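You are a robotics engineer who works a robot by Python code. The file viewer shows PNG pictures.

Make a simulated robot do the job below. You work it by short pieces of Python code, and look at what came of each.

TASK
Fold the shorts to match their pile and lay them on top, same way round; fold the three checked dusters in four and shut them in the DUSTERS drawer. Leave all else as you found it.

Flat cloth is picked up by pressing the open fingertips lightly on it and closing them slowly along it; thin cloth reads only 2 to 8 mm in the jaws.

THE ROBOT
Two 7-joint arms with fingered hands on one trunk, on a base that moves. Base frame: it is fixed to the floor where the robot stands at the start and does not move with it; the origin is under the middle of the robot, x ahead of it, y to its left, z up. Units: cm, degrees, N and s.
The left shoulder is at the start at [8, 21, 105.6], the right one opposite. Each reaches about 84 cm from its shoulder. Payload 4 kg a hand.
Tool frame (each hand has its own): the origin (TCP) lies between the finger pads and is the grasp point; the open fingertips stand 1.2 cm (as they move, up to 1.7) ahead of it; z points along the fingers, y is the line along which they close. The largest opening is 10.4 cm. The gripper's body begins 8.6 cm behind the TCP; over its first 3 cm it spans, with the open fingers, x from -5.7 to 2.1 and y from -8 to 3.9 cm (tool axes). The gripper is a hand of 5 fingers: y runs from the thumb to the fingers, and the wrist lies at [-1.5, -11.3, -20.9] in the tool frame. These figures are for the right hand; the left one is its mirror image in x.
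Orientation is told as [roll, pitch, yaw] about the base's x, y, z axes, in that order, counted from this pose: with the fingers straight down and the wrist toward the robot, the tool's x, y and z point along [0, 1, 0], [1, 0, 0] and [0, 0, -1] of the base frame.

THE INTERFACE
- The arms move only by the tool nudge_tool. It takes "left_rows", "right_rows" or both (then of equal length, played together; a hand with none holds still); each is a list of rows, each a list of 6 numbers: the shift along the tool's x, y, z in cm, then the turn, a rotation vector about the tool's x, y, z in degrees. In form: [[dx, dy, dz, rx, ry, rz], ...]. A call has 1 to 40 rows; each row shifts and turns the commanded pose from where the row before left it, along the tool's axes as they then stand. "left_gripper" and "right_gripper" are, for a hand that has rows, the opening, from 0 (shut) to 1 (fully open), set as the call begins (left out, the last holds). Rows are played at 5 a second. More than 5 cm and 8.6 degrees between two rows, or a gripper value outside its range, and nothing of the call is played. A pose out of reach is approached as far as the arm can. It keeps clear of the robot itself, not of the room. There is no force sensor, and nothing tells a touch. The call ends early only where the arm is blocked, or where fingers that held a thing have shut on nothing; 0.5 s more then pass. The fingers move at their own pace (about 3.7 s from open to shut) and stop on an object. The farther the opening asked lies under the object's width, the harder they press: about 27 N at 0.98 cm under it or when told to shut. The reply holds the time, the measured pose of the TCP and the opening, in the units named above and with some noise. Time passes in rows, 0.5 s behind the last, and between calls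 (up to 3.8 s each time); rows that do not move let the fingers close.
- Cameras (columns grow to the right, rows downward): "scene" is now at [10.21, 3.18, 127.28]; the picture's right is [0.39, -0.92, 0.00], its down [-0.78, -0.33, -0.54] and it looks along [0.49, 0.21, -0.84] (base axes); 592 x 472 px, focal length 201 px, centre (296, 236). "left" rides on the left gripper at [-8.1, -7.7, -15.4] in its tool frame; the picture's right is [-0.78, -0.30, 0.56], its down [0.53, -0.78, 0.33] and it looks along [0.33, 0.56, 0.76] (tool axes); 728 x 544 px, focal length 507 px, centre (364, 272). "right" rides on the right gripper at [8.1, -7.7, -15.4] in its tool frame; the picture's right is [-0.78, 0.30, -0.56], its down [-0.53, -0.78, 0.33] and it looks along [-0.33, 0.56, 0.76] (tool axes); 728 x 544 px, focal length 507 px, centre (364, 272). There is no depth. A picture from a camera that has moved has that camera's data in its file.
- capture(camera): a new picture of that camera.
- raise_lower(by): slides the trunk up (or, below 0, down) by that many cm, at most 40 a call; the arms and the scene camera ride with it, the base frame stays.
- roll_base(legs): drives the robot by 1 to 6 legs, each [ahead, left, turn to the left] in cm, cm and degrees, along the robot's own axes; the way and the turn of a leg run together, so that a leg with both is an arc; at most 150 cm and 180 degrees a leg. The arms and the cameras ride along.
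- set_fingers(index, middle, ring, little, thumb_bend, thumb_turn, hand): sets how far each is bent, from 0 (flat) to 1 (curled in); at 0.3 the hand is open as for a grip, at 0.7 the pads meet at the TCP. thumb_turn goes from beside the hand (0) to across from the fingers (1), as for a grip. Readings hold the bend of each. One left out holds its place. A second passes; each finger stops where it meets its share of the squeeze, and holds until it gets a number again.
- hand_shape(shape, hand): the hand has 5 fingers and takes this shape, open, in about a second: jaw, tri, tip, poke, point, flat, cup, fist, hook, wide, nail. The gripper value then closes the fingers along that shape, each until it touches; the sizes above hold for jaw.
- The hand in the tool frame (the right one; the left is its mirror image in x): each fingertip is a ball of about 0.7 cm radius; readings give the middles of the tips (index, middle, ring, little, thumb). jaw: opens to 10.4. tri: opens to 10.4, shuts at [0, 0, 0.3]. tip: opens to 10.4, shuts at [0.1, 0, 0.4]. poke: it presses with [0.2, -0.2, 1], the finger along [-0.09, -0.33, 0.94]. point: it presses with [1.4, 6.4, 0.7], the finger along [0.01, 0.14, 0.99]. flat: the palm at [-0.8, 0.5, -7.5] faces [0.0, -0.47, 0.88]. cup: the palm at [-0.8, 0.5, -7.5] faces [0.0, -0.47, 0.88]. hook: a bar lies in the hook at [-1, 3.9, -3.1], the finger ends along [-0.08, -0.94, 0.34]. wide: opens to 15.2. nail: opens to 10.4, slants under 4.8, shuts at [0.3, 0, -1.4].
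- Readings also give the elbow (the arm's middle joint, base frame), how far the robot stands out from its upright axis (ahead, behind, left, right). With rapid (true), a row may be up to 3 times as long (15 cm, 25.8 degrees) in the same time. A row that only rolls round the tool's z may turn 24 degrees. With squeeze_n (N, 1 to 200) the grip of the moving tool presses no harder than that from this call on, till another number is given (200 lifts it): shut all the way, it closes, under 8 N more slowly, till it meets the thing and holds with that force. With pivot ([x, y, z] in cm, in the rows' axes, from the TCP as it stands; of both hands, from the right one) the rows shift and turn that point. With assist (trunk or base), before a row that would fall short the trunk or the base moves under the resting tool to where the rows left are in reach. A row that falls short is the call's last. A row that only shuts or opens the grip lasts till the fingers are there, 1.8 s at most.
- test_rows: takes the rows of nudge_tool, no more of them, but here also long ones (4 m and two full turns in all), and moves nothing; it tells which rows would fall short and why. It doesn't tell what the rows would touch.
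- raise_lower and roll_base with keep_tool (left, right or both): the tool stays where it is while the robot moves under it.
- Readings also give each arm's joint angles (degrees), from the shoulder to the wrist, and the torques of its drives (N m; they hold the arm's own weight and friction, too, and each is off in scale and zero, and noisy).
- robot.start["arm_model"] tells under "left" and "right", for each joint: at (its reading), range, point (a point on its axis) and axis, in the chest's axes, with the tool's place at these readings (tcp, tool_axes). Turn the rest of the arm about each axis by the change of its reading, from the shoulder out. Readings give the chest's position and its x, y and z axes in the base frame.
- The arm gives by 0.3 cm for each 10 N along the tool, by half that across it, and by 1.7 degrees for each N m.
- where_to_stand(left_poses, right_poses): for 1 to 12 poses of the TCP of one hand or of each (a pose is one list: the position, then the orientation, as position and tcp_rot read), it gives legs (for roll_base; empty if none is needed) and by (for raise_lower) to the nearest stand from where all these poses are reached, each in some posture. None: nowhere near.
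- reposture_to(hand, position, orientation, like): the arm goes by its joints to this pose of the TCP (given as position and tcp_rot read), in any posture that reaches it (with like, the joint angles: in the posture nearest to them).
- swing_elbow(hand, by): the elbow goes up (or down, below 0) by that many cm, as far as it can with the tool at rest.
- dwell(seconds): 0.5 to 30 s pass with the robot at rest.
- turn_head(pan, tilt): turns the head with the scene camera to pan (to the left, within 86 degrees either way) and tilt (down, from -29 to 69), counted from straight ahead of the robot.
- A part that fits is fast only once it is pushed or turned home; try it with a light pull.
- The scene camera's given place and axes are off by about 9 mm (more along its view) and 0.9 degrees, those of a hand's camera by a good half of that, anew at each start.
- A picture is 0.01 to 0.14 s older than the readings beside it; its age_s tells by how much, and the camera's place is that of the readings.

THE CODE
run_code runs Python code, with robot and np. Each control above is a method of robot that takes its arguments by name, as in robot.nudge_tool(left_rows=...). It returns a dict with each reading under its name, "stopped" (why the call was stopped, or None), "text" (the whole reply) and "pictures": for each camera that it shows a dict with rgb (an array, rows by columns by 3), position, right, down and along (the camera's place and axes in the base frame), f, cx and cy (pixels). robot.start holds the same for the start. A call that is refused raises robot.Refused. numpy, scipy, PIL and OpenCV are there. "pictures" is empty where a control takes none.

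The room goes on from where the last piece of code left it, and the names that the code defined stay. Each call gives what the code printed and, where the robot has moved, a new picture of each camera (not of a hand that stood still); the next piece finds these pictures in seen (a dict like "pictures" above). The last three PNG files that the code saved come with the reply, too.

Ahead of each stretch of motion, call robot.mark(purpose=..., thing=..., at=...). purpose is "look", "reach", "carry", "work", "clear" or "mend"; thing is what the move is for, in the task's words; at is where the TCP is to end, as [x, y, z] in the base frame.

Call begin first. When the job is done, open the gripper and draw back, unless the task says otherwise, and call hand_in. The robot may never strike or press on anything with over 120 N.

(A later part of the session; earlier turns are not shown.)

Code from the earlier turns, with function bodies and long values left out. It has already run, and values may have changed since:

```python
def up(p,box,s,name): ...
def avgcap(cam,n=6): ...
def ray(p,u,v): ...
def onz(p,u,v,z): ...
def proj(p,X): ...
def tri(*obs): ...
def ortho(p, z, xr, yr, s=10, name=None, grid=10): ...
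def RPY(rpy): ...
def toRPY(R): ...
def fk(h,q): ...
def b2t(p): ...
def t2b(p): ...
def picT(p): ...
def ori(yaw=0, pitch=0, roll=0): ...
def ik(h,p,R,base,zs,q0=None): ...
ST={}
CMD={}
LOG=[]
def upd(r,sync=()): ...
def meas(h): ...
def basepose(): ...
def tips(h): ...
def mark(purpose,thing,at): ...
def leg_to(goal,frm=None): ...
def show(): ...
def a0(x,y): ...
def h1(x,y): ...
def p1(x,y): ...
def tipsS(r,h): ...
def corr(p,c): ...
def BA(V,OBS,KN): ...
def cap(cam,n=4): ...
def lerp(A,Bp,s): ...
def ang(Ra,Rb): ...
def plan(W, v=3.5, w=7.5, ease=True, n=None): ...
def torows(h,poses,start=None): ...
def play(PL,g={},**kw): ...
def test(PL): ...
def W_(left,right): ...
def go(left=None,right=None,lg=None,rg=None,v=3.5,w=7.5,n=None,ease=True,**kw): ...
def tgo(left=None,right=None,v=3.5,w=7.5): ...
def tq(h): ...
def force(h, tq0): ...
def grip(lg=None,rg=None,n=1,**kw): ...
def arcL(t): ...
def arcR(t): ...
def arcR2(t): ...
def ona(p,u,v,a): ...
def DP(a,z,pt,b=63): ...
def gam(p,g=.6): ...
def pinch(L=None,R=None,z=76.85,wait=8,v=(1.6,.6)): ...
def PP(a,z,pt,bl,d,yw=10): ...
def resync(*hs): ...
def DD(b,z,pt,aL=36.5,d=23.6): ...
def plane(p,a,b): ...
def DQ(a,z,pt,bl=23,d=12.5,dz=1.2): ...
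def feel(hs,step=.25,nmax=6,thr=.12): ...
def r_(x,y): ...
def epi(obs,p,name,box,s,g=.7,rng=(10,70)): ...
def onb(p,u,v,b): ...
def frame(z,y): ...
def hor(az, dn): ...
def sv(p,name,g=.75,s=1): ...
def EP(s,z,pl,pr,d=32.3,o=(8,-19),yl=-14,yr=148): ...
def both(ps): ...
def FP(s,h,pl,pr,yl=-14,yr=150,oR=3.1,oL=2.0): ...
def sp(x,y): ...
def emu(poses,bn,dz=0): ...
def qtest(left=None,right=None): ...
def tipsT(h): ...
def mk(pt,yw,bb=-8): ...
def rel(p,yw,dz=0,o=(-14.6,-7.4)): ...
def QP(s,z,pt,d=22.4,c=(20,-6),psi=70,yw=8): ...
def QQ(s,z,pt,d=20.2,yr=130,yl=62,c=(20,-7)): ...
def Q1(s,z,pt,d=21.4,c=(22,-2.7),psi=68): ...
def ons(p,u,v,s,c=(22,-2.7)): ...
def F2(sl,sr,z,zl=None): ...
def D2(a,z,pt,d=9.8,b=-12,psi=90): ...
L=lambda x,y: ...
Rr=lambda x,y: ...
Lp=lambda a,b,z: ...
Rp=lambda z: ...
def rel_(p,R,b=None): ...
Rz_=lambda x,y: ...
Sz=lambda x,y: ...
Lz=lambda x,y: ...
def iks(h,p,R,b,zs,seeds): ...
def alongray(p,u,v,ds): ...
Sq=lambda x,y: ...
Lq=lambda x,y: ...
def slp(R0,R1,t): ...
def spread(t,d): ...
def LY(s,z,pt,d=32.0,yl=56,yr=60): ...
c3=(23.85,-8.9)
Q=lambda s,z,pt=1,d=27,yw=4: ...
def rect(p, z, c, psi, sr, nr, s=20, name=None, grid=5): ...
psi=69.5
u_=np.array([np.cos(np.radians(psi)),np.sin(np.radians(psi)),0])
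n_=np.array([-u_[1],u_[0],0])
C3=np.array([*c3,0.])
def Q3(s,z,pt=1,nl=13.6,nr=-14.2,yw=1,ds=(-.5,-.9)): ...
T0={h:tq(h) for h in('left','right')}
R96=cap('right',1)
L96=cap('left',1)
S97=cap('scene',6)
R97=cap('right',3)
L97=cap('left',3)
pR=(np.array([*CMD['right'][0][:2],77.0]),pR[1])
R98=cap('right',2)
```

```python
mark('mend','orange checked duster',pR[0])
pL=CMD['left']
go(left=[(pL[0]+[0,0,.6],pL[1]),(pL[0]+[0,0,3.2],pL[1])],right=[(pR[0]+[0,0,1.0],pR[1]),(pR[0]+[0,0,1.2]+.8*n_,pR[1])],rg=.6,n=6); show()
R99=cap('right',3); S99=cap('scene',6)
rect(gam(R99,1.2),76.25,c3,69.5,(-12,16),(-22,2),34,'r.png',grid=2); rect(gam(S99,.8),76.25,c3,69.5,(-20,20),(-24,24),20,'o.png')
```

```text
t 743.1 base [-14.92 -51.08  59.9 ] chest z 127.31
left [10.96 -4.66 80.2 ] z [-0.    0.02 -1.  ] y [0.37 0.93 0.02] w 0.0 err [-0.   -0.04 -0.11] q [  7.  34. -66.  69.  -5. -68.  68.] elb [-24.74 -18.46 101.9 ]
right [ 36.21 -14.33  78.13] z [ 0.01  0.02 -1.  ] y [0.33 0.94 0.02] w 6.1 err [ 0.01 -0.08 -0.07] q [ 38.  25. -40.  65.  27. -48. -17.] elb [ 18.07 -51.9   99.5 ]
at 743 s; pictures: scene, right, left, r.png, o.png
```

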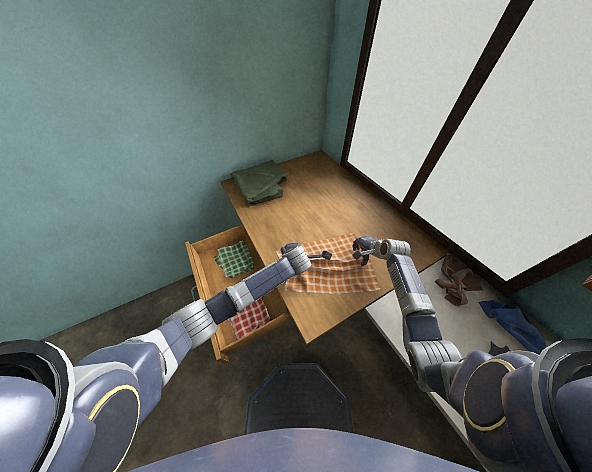

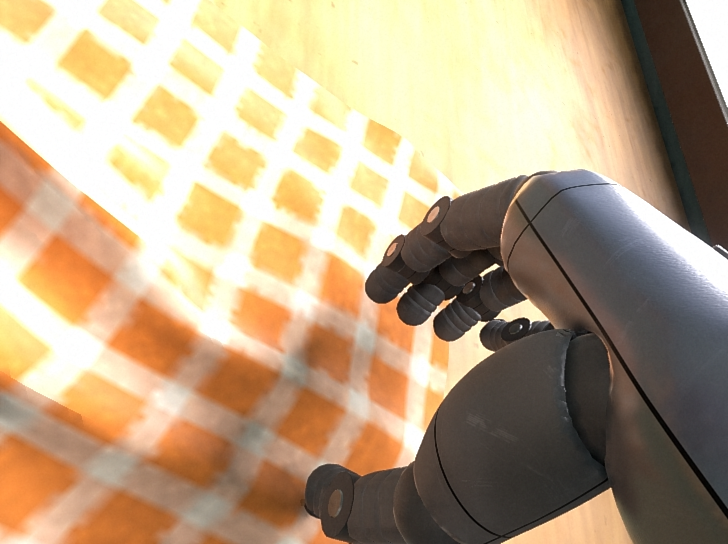

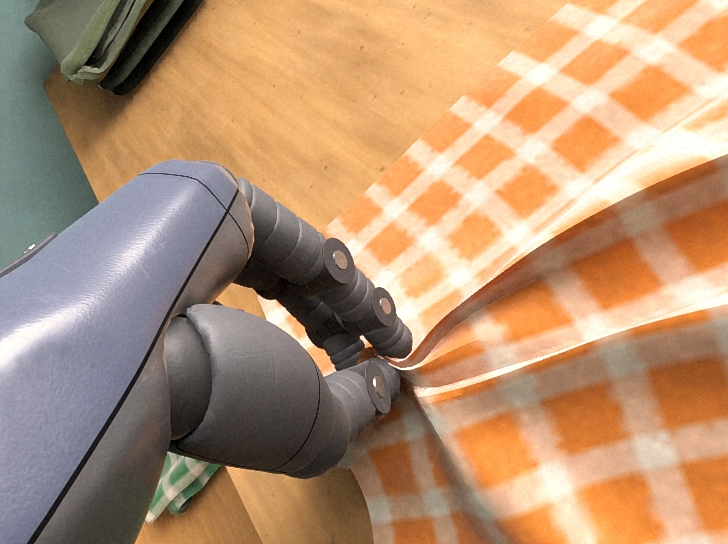

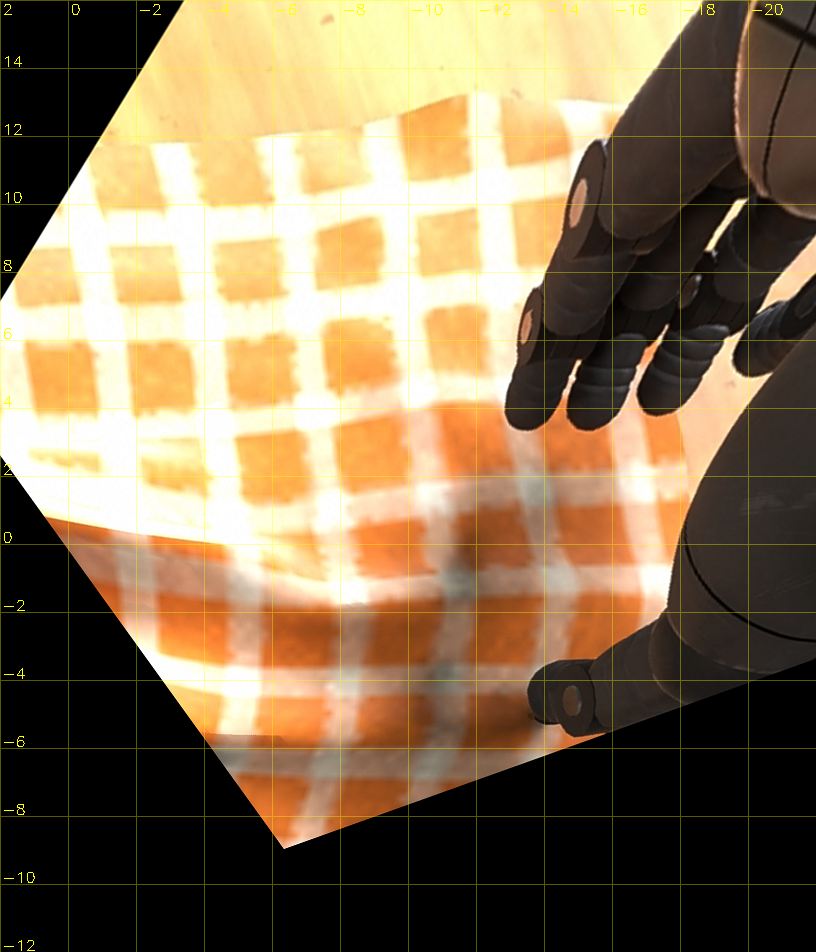

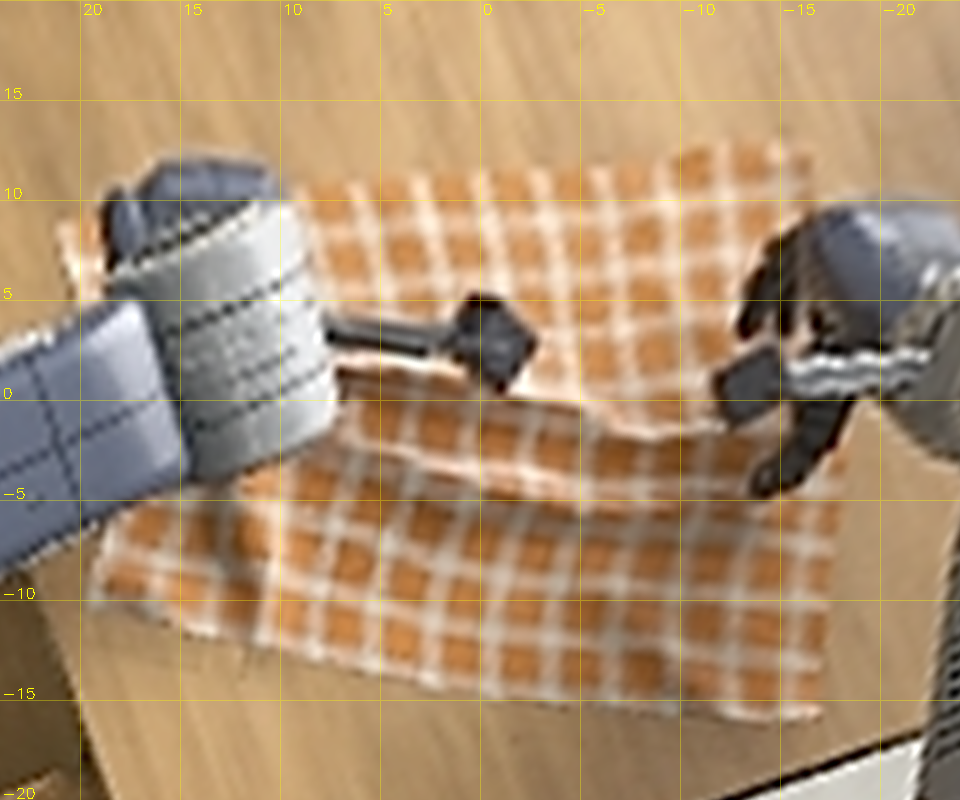

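```python
p=CMD['right'][0].copy(); p-=((p-C3)@u_+1.25)*u_; p[2]=77.15; pR=(p,pR[1])
go(right=[(p+[0,0,.6],pR[1]),pR],v=[.8,.4])
print(force('right',T0['right']),tips('right')[:,2]-.7,(tips('right')-C3)@u_)
grip(rg=0,n=12); print(ST['right_grip_width'],force('right',T0['right']),(tips('right')-C3)@u_)
R99=cap('right',2); S99=cap('scene',6); sv(R99,'r.png',1.1); rect(gam(S99,.8),76.25,c3,69.5,(-20,20),(-24,24),20,'o.png')
```

```text
[ 0.18 -1.4   4.18] [76.23 76.27 76.54 77.85 76.2 ] [ 2.58  2.59  2.71  2.86 -5.21]
0.0 [-1.32 -1.02  4.64] [-1.23 -1.25 -1.23 -1.06 -1.3 ]
at 752 s; pictures: scene, right, r.png, o.png
```

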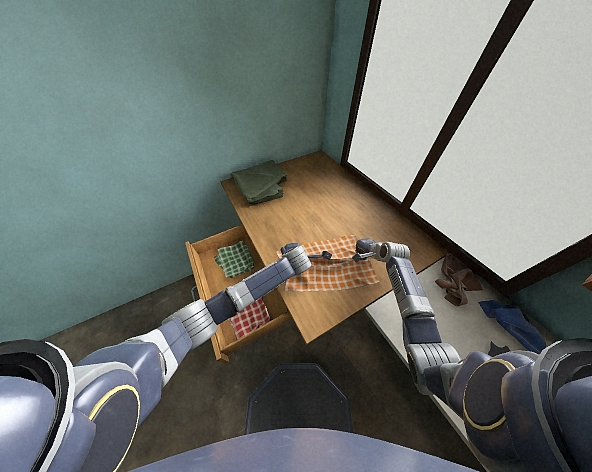

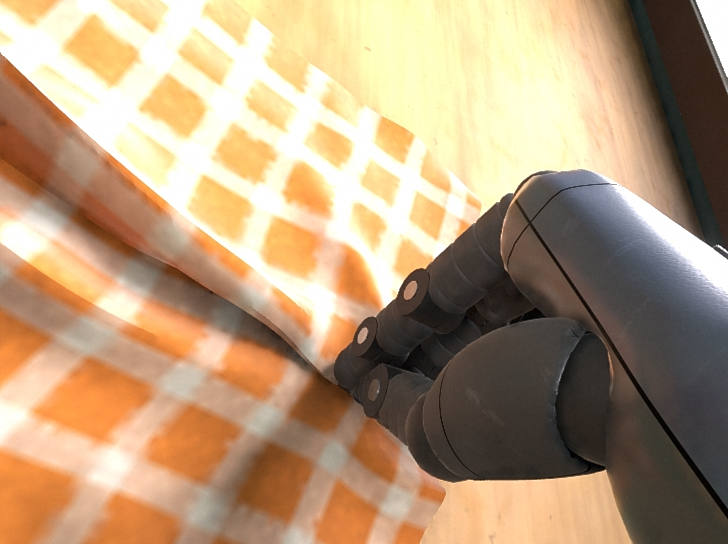

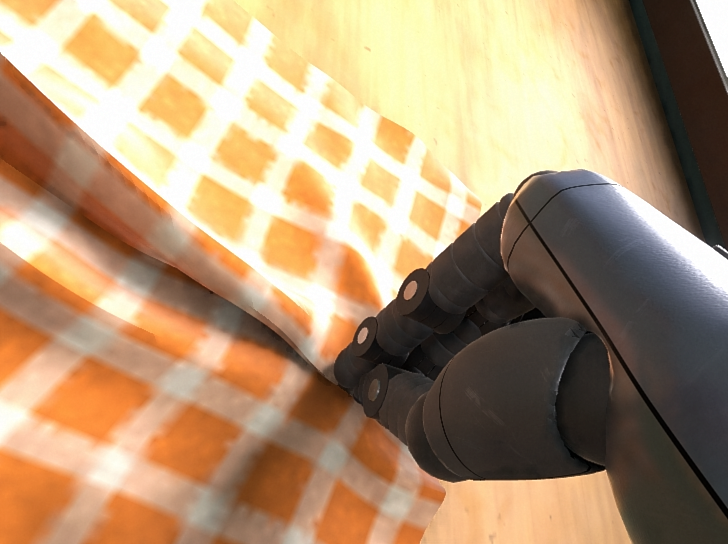

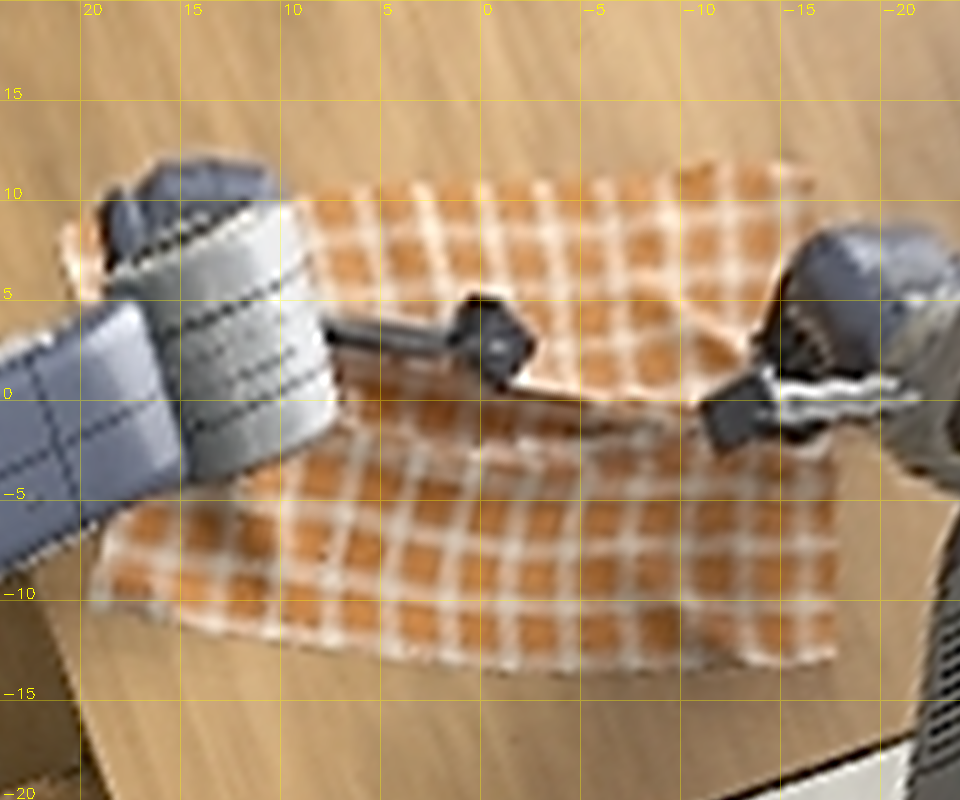

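```python
print(ST['right_fingertips'],ST['right_bend'])
R99=cap('right',8); up(gam(R99,.6),(220,270,480,500),4.5,'r.png'); rect(gam(R99,1.2),76.5,c3,69.5,(-12,16),(-22,2),34,'o.png',grid=2)
```

```text
[[0.55, 0.01, 0.29], [-1.19, -0.04, 0.33], [-2.77, -0.05, 0.09], [-4.25, 0.12, -1.21], [-0.17, -0.07, 0.09]] [0.71, 0.72, 0.72, 0.72, 0.74, 1.0]
at 756 s; pictures: r.png, o.png
```

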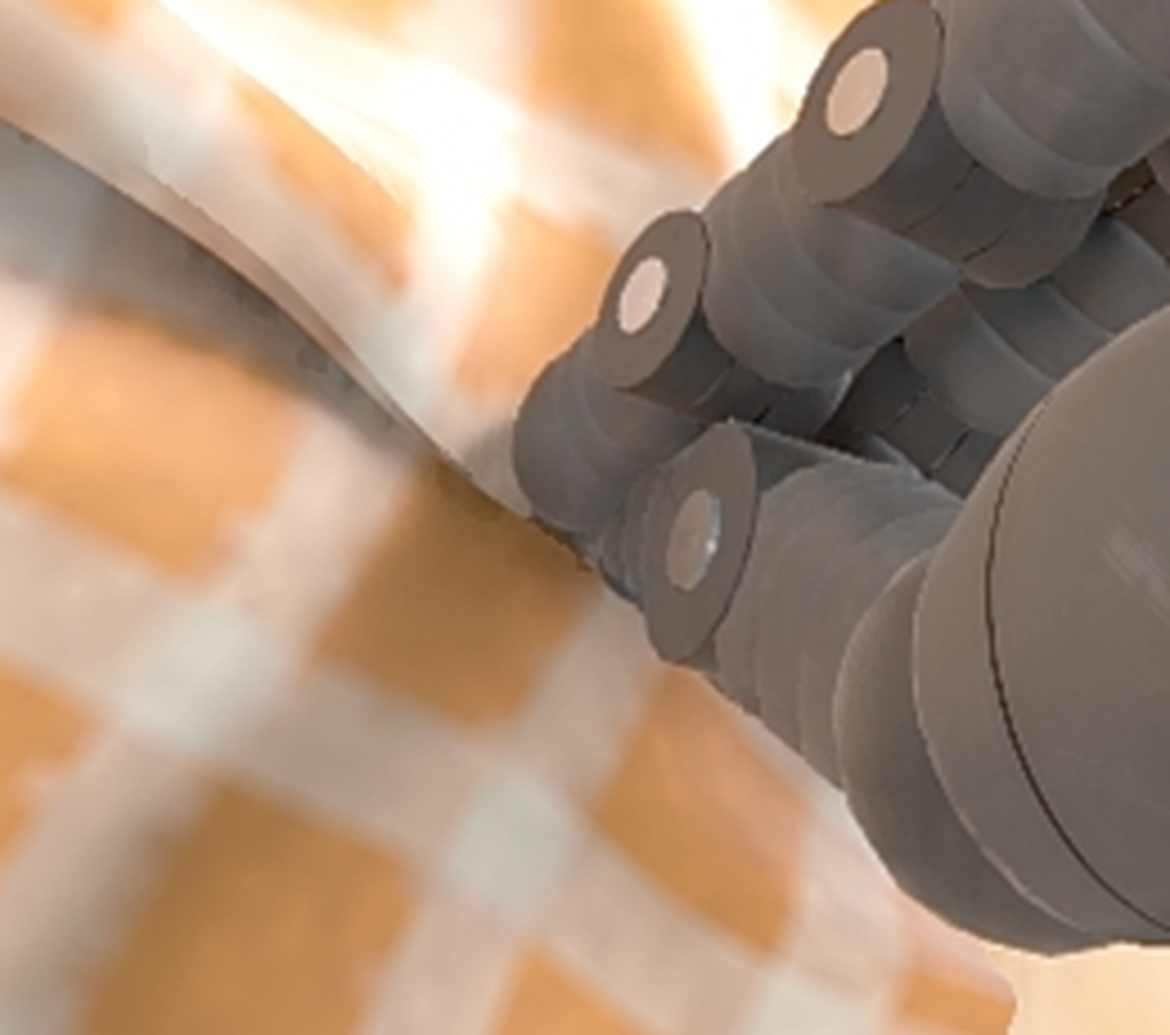

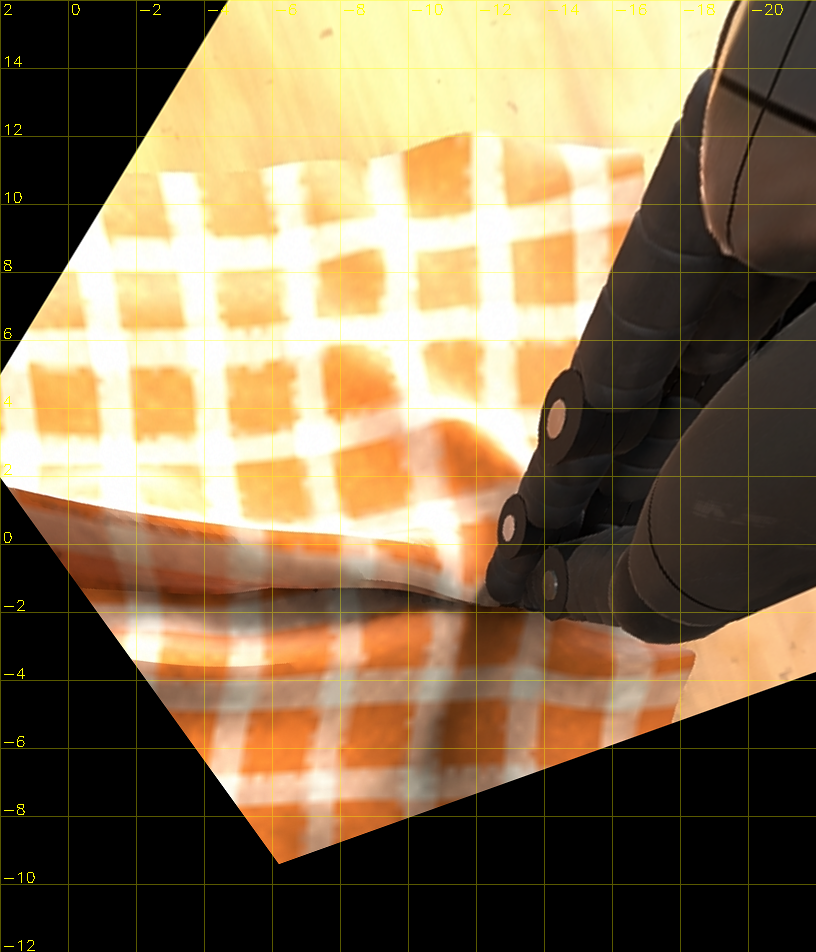

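```python
go(right=[(pR[0]+[0,0,1.2],pR[1])],n=2)
go(right=[(pR[0]+[0,0,3.5]-1.0*u_,pR[1])],rg=.5,n=6); show()
R100=cap('right',4); S100=cap('scene',6); L100=cap('left',2)
sv(R100,'r.png',1.1,1.5); rect(gam(R100,1.2),76.5,c3,69.5,(-12,16),(-22,2),34,'o.png',grid=2); rect(gam(S100,.8),76.25,c3,69.5,(-20,20),(-24,24),20,'s.png')
```

```text
t 761.5 base [-14.92 -51.08  59.9 ] chest z 127.31
left [10.95 -4.67 80.17] z [ 0.    0.02 -1.  ] y [0.37 0.93 0.02] w 0.0 err [-0.01 -0.05 -0.14] q [  7.  34. -66.  69.  -5. -68.  68.] elb [-24.74 -18.46 101.9 ]
right [ 35.6  -15.74  80.63] z [ 0.01  0.02 -1.  ] y [0.33 0.94 0.02] w 5.21 err [-0.05 -0.03 -0.02] q [ 41.  22. -40.  73.  25. -54. -18.] elb [ 16.9  -52.88  99.  ]
at 762 s; pictures: scene, right, r.png, o.png, s.png
```

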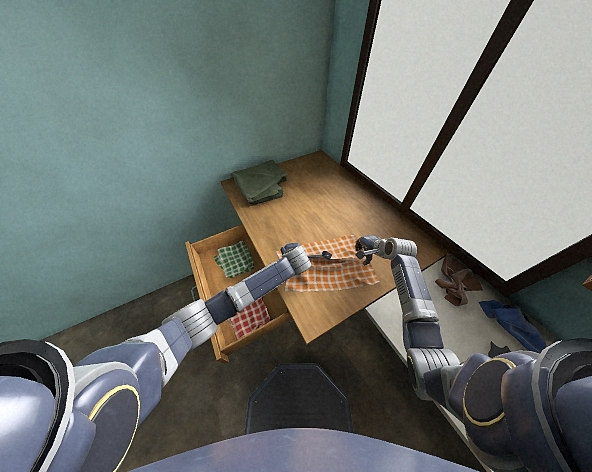

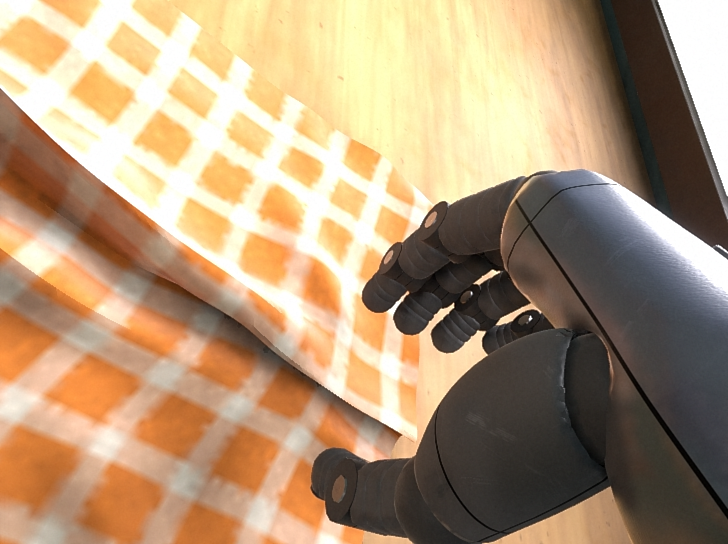

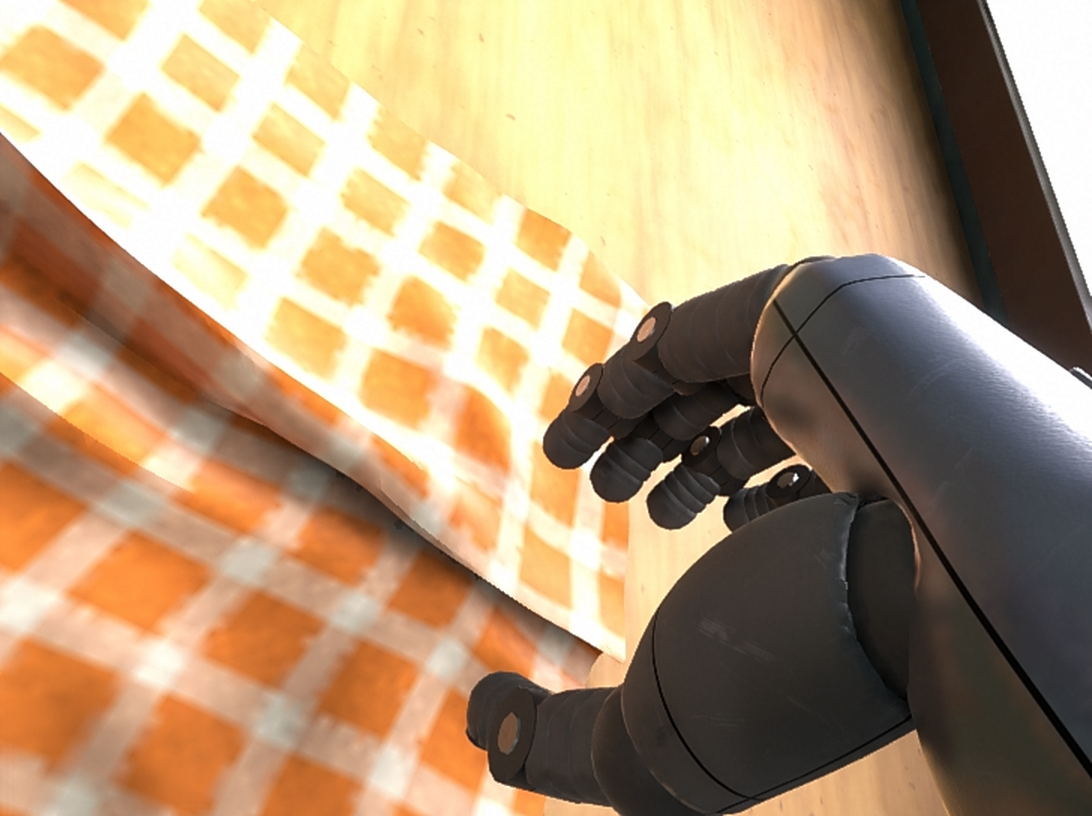

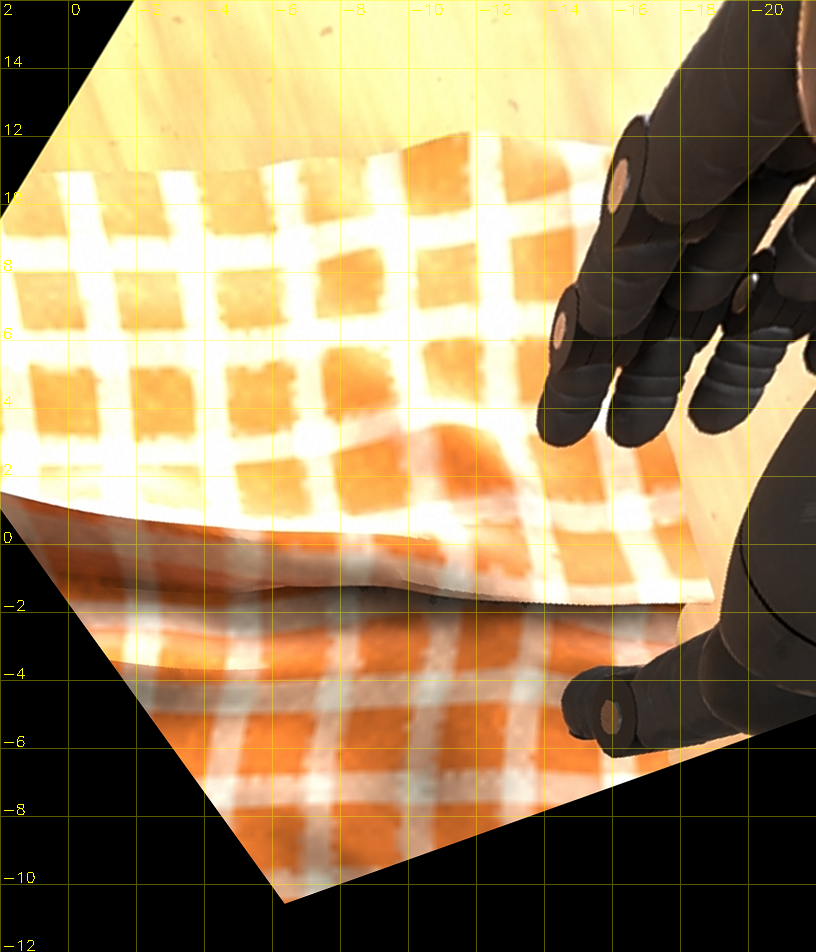

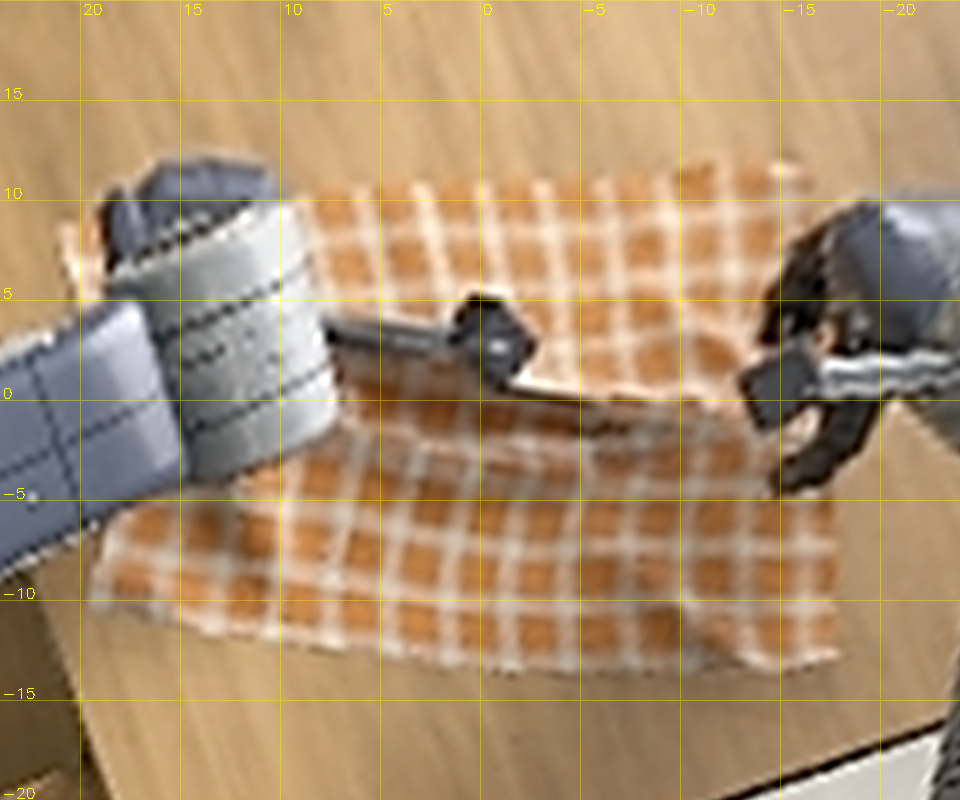

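```python
RRp=ori(psi+1,.2); p=C3-.8*u_-14.2*n_+[0,0,77.08]; pR=(p,RRp)
go(right=[(p+[0,0,1.4],RRp),(p+[0,0,.5],RRp),pR],rg=.44,v=[1.0,.6,.35])
print(force('right',T0['right']),tips('right')[:,2]-.7,(tips('right')-C3)@u_)
Ra_=cap('right',1); sv(Ra_,'r0.png',1.0)
grip(rg=0,n=10); print(ST['right_grip_width'],force('right',T0['right']),(tips('right')-C3)@u_,ST['right_fingertips'])
R101=cap('right',3); S101=cap('scene',6); up(gam(R101,.7),(220,270,480,500),4,'r.png'); rect(gam(S101,.8),76.25,c3,69.5,(-20,20),(-24,24),20,'o.png')
```

```text
[-2.41 -4.41  6.56] [76.21 76.15 76.65 77.9  76.26] [ 2.13  2.29  2.29  2.51 -3.94]
0.0 [-1.51 -2.73  7.45] [-0.2  -0.57 -0.7  -0.52 -1.72] [[0.49, 0.53, 0.42], [-1.25, 0.13, 0.44], [-2.86, -0.03, 0.0], [-4.39, 0.13, -1.28], [0.0, -1.0, 0.4]]
at 768 s; pictures: scene, right, r0.png, r.png, o.png
```

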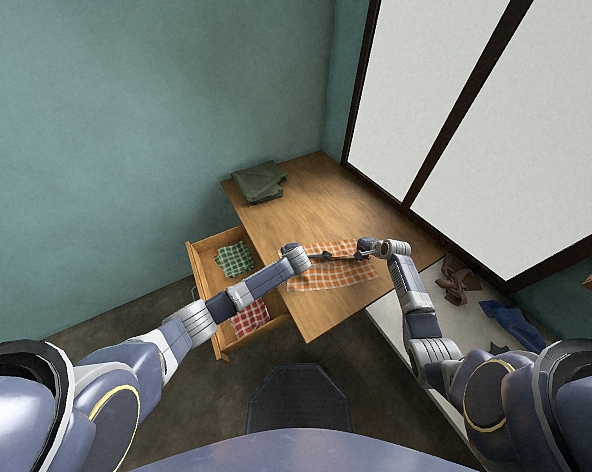

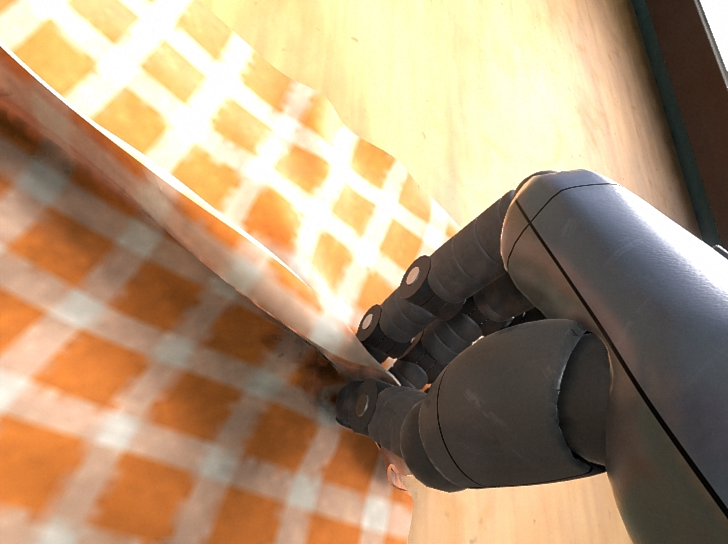

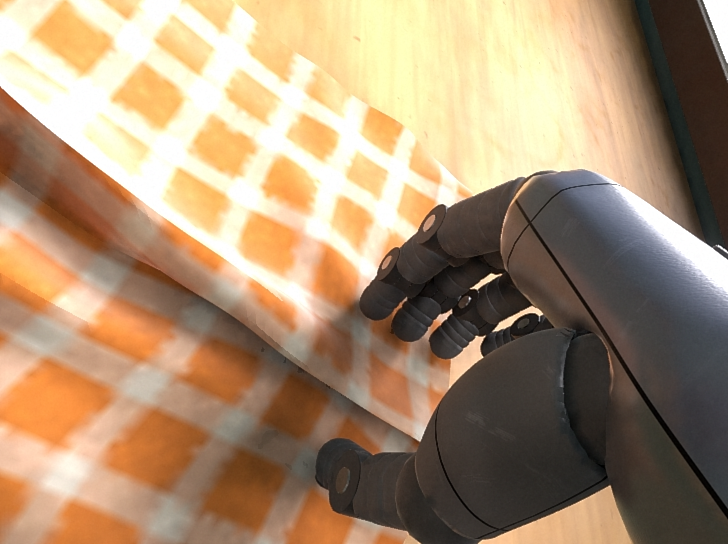

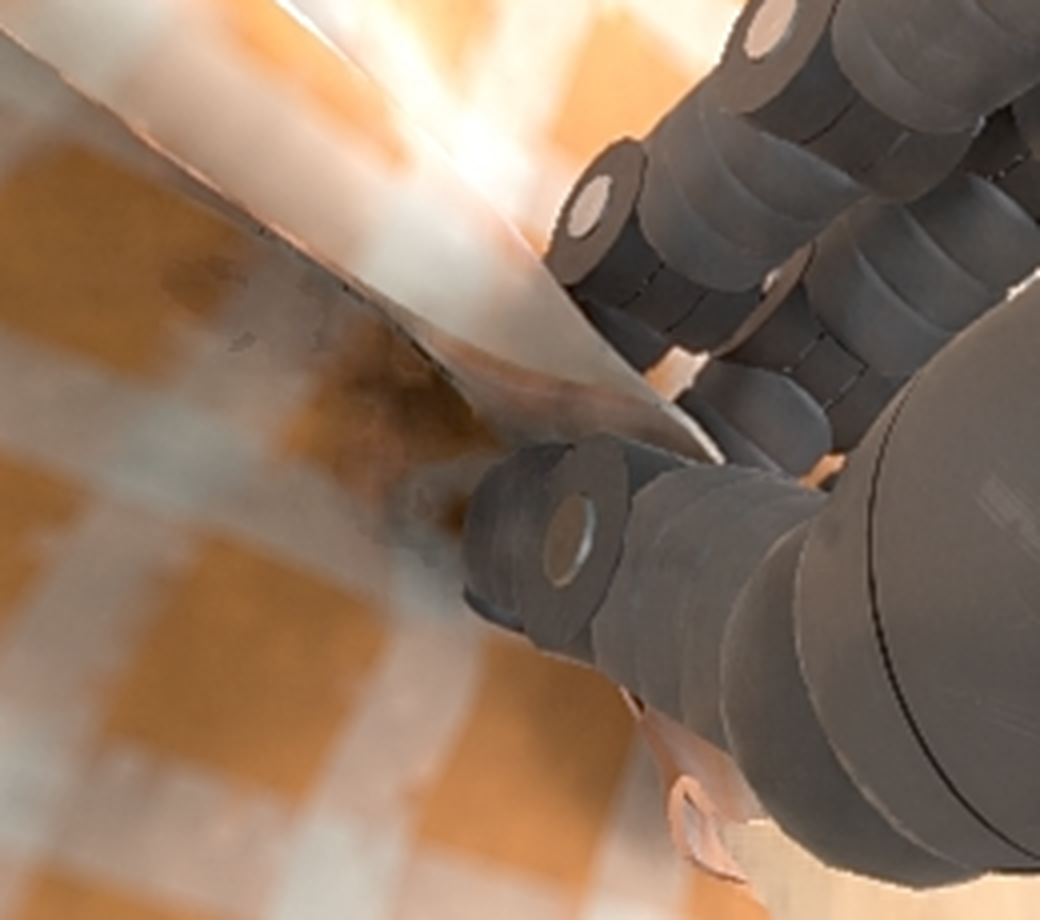

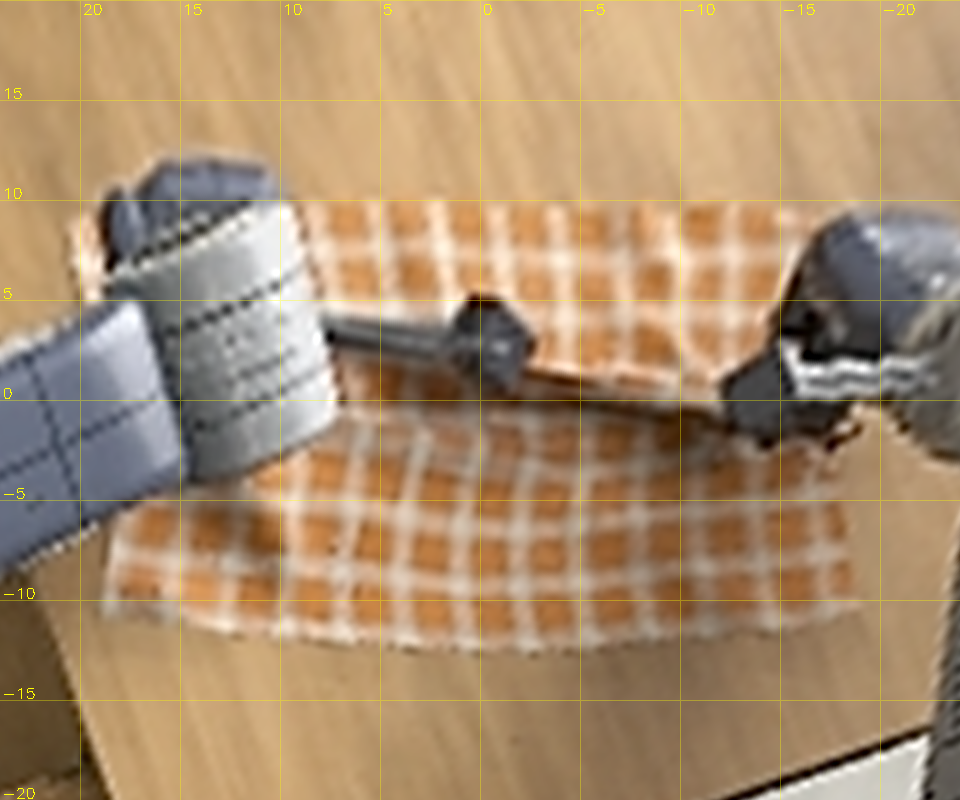

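```python
def Q4(s,z,pt,d=28.3,yl=-6,yr=0): 
    return (C3+s*u_+(d/2-.3)*n_+[0,0,z],ori(psi+yl,pt)),(C3+s*u_-(d/2+.3)*n_+[0,0,z],ori(psi+yr,pt))
path=[Q4(-.7,82,3,d=27.9,yl=-1),Q4(0,87,10,d=28.1,yl=-2),Q4(5,90.5,28),Q4(11,90.5,40)]
down=[Q4(9,88,42),Q4(2,85,42),Q4(-5,81.5,40),Q4(-9.5,78.8,38)]
t=qtest(**both(path+down)); print(t)
mark('work','orange checked duster',path[-1][0][0])
go(**both(path),v=[1.3,1.8,2,1.6]); show()
R102=cap('right',3); L102=cap('left',3); S102=cap('scene',5); up(gam(S102,.75),(260,205,400,295),8,'s.png'); sv(R102,'r.png',.8); sv(L102,'l.png',.8)
```

```text
every row is in reach
t 771.6 base [-14.92 -51.08  59.9 ] chest z 127.3
left [14.75  6.19 90.38] z [ 0.29  0.57 -0.77] y [0.34 0.69 0.64] w 0.0 err [ 0.02 -0.07 -0.12] q [ 13.  36. -73.  67. -46. -53.  92.] elb [-26.27 -17.07 102.6 ]
right [41.16 -3.68 90.41] z [ 0.22  0.6  -0.76] y [0.27 0.72 0.64] w 0.0 err [-0.08 -0.02 -0.09] q [ 41.  31. -49.  62.  76. -11. -54.] elb [ 20.88 -51.78 100.8 ]
at 774 s; pictures: scene, right, left, s.png, r.png, l.png
```

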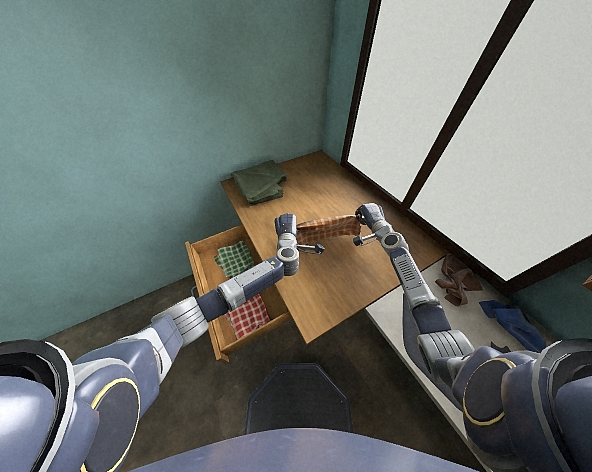

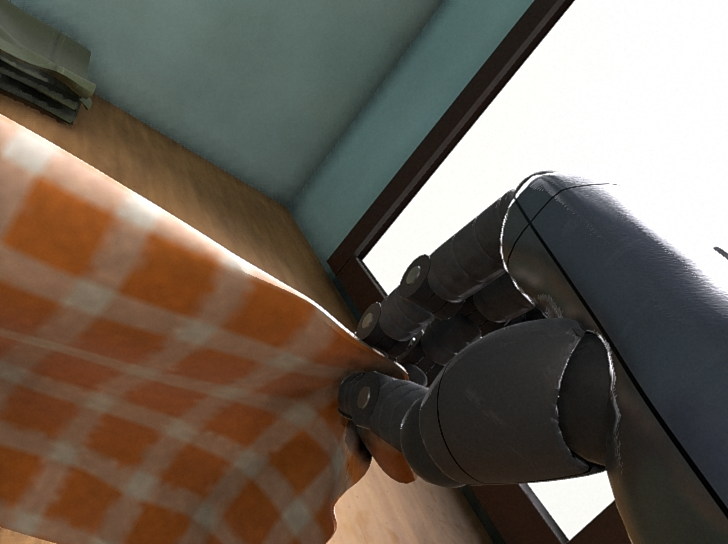

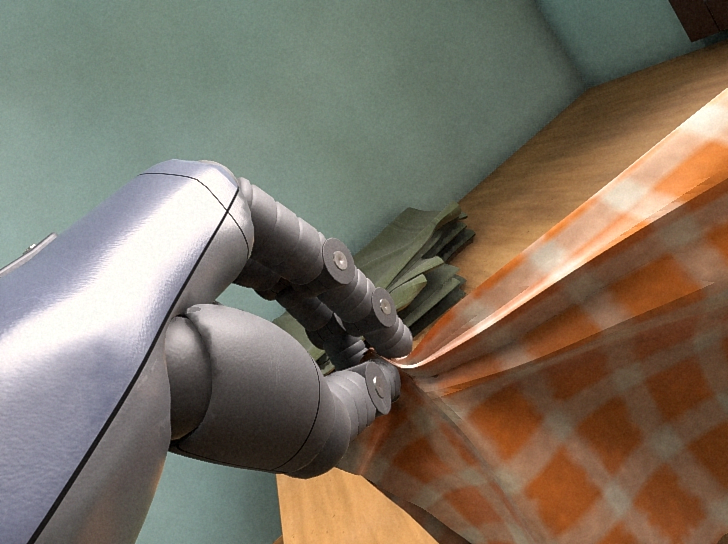

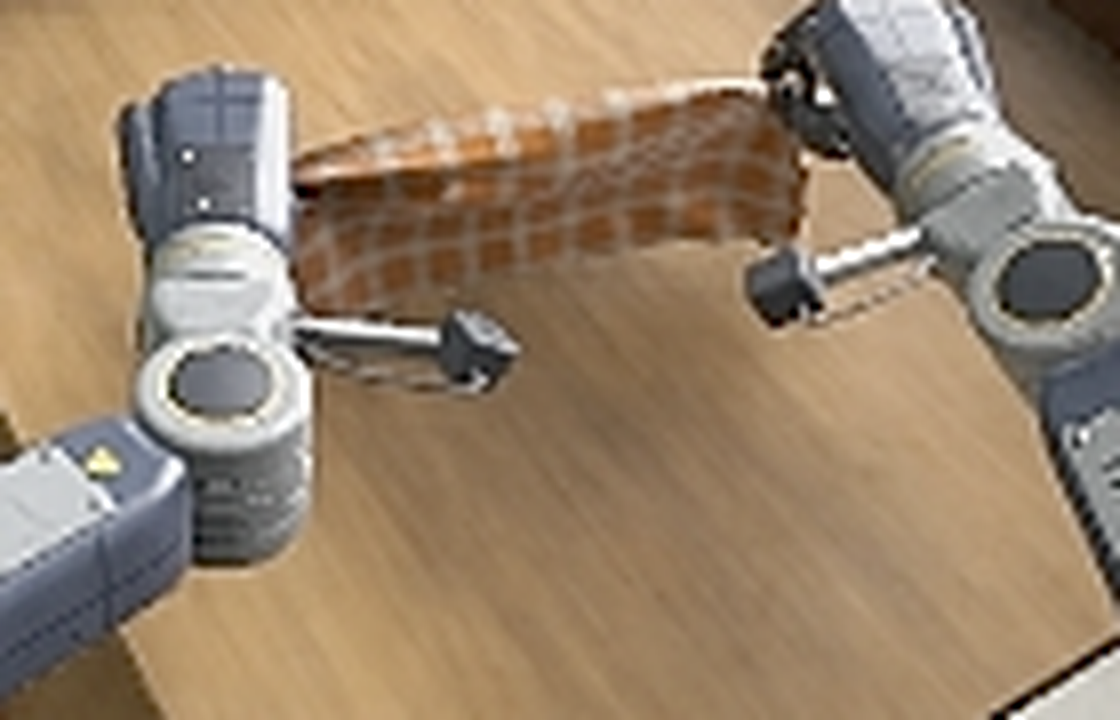

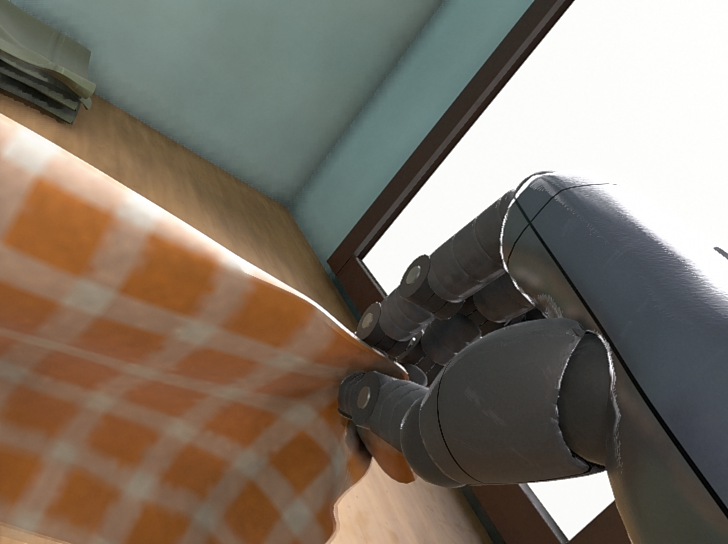

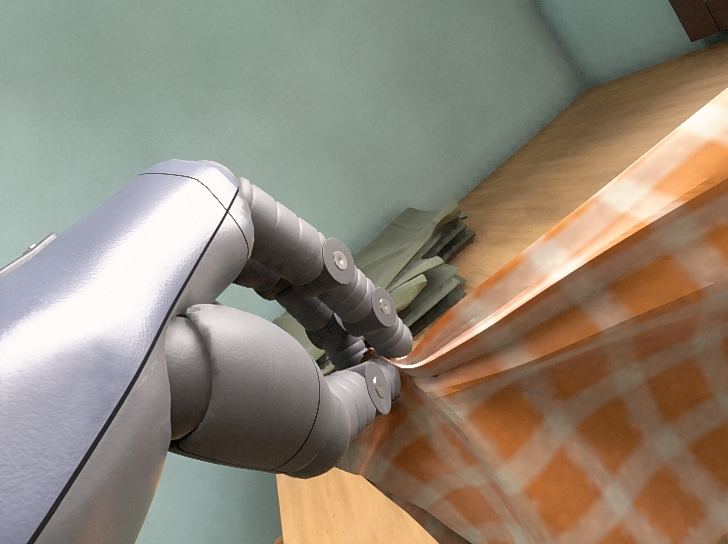

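```python
for x,y in[(330,312),(430,292),(550,268),(680,240),(790,240)]:
    for z in(79,80):
        P=onz(S102,260+x/8,205+y/8,z); print(x,z,round((P-C3)@u_,1),round((P-C3)@n_,1),end=' | ')
    print()
for z in(78,79,80,81):
    P=onz(R102,10,530,z); print(z,round((P-C3)@u_,1),round((P-C3)@n_,1), (proj(S102,P)-[260,205])*8)
```

```text
330 79 8.8 9.8 | 330 80 8.1 9.9 | 
430 79 9.2 4.1 | 430 80 8.5 4.3 | 
550 79 9.7 -2.9 | 550 80 9.0 -2.6 | 
680 79 10.4 -10.7 | 680 80 9.6 -10.3 | 
790 79 9.3 -16.8 | 790 80 8.6 -16.3 | 
78 11.0 -7.5 [619.08 250.53]
79 10.2 -7.4 [624.81 250.42]
80 9.4 -7.4 [630.72 250.31]
81 8.6 -7.3 [636.79 250.2 ]
at 774 s; pictures: none, as the robot has not moved
```

```python
down=[Q4(9,88.3,42),Q4(2,85.2,42),Q4(-5,81.6,40),Q4(-9.5,78.8,38)]
mark('work','orange checked duster',down[-1][0][0])
go(**both(down),v=[1.4,2,2,1.4]); show()
R103=cap('right',3); L103=cap('left',3); S103=cap('scene',6); rect(gam(S103,.8),76.5,c3,69.5,(-20,15),(-24,24),22,'o.png')
```

```text
t 777.0 base [-14.92 -51.08  59.9 ] chest z 127.3
left [  7.53 -12.94  78.69] z [ 0.27  0.55 -0.79] y [0.35 0.7  0.62] w 0.0 err [-0.02  0.01 -0.11] q [  37.    9. -106.   70.  -74.  -66.  108.] elb [-32.   -28.75  97.8 ]
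right [ 33.95 -22.86  78.74] z [ 0.22  0.58 -0.79] y [0.28 0.74 0.62] w 0.0 err [-0.11 -0.   -0.06] q [  64.   -7.  -27.   74.   88.  -44. -107.] elb [  1.5  -55.39  97.8 ]
at 777 s; pictures: scene, right, left, o.png
```

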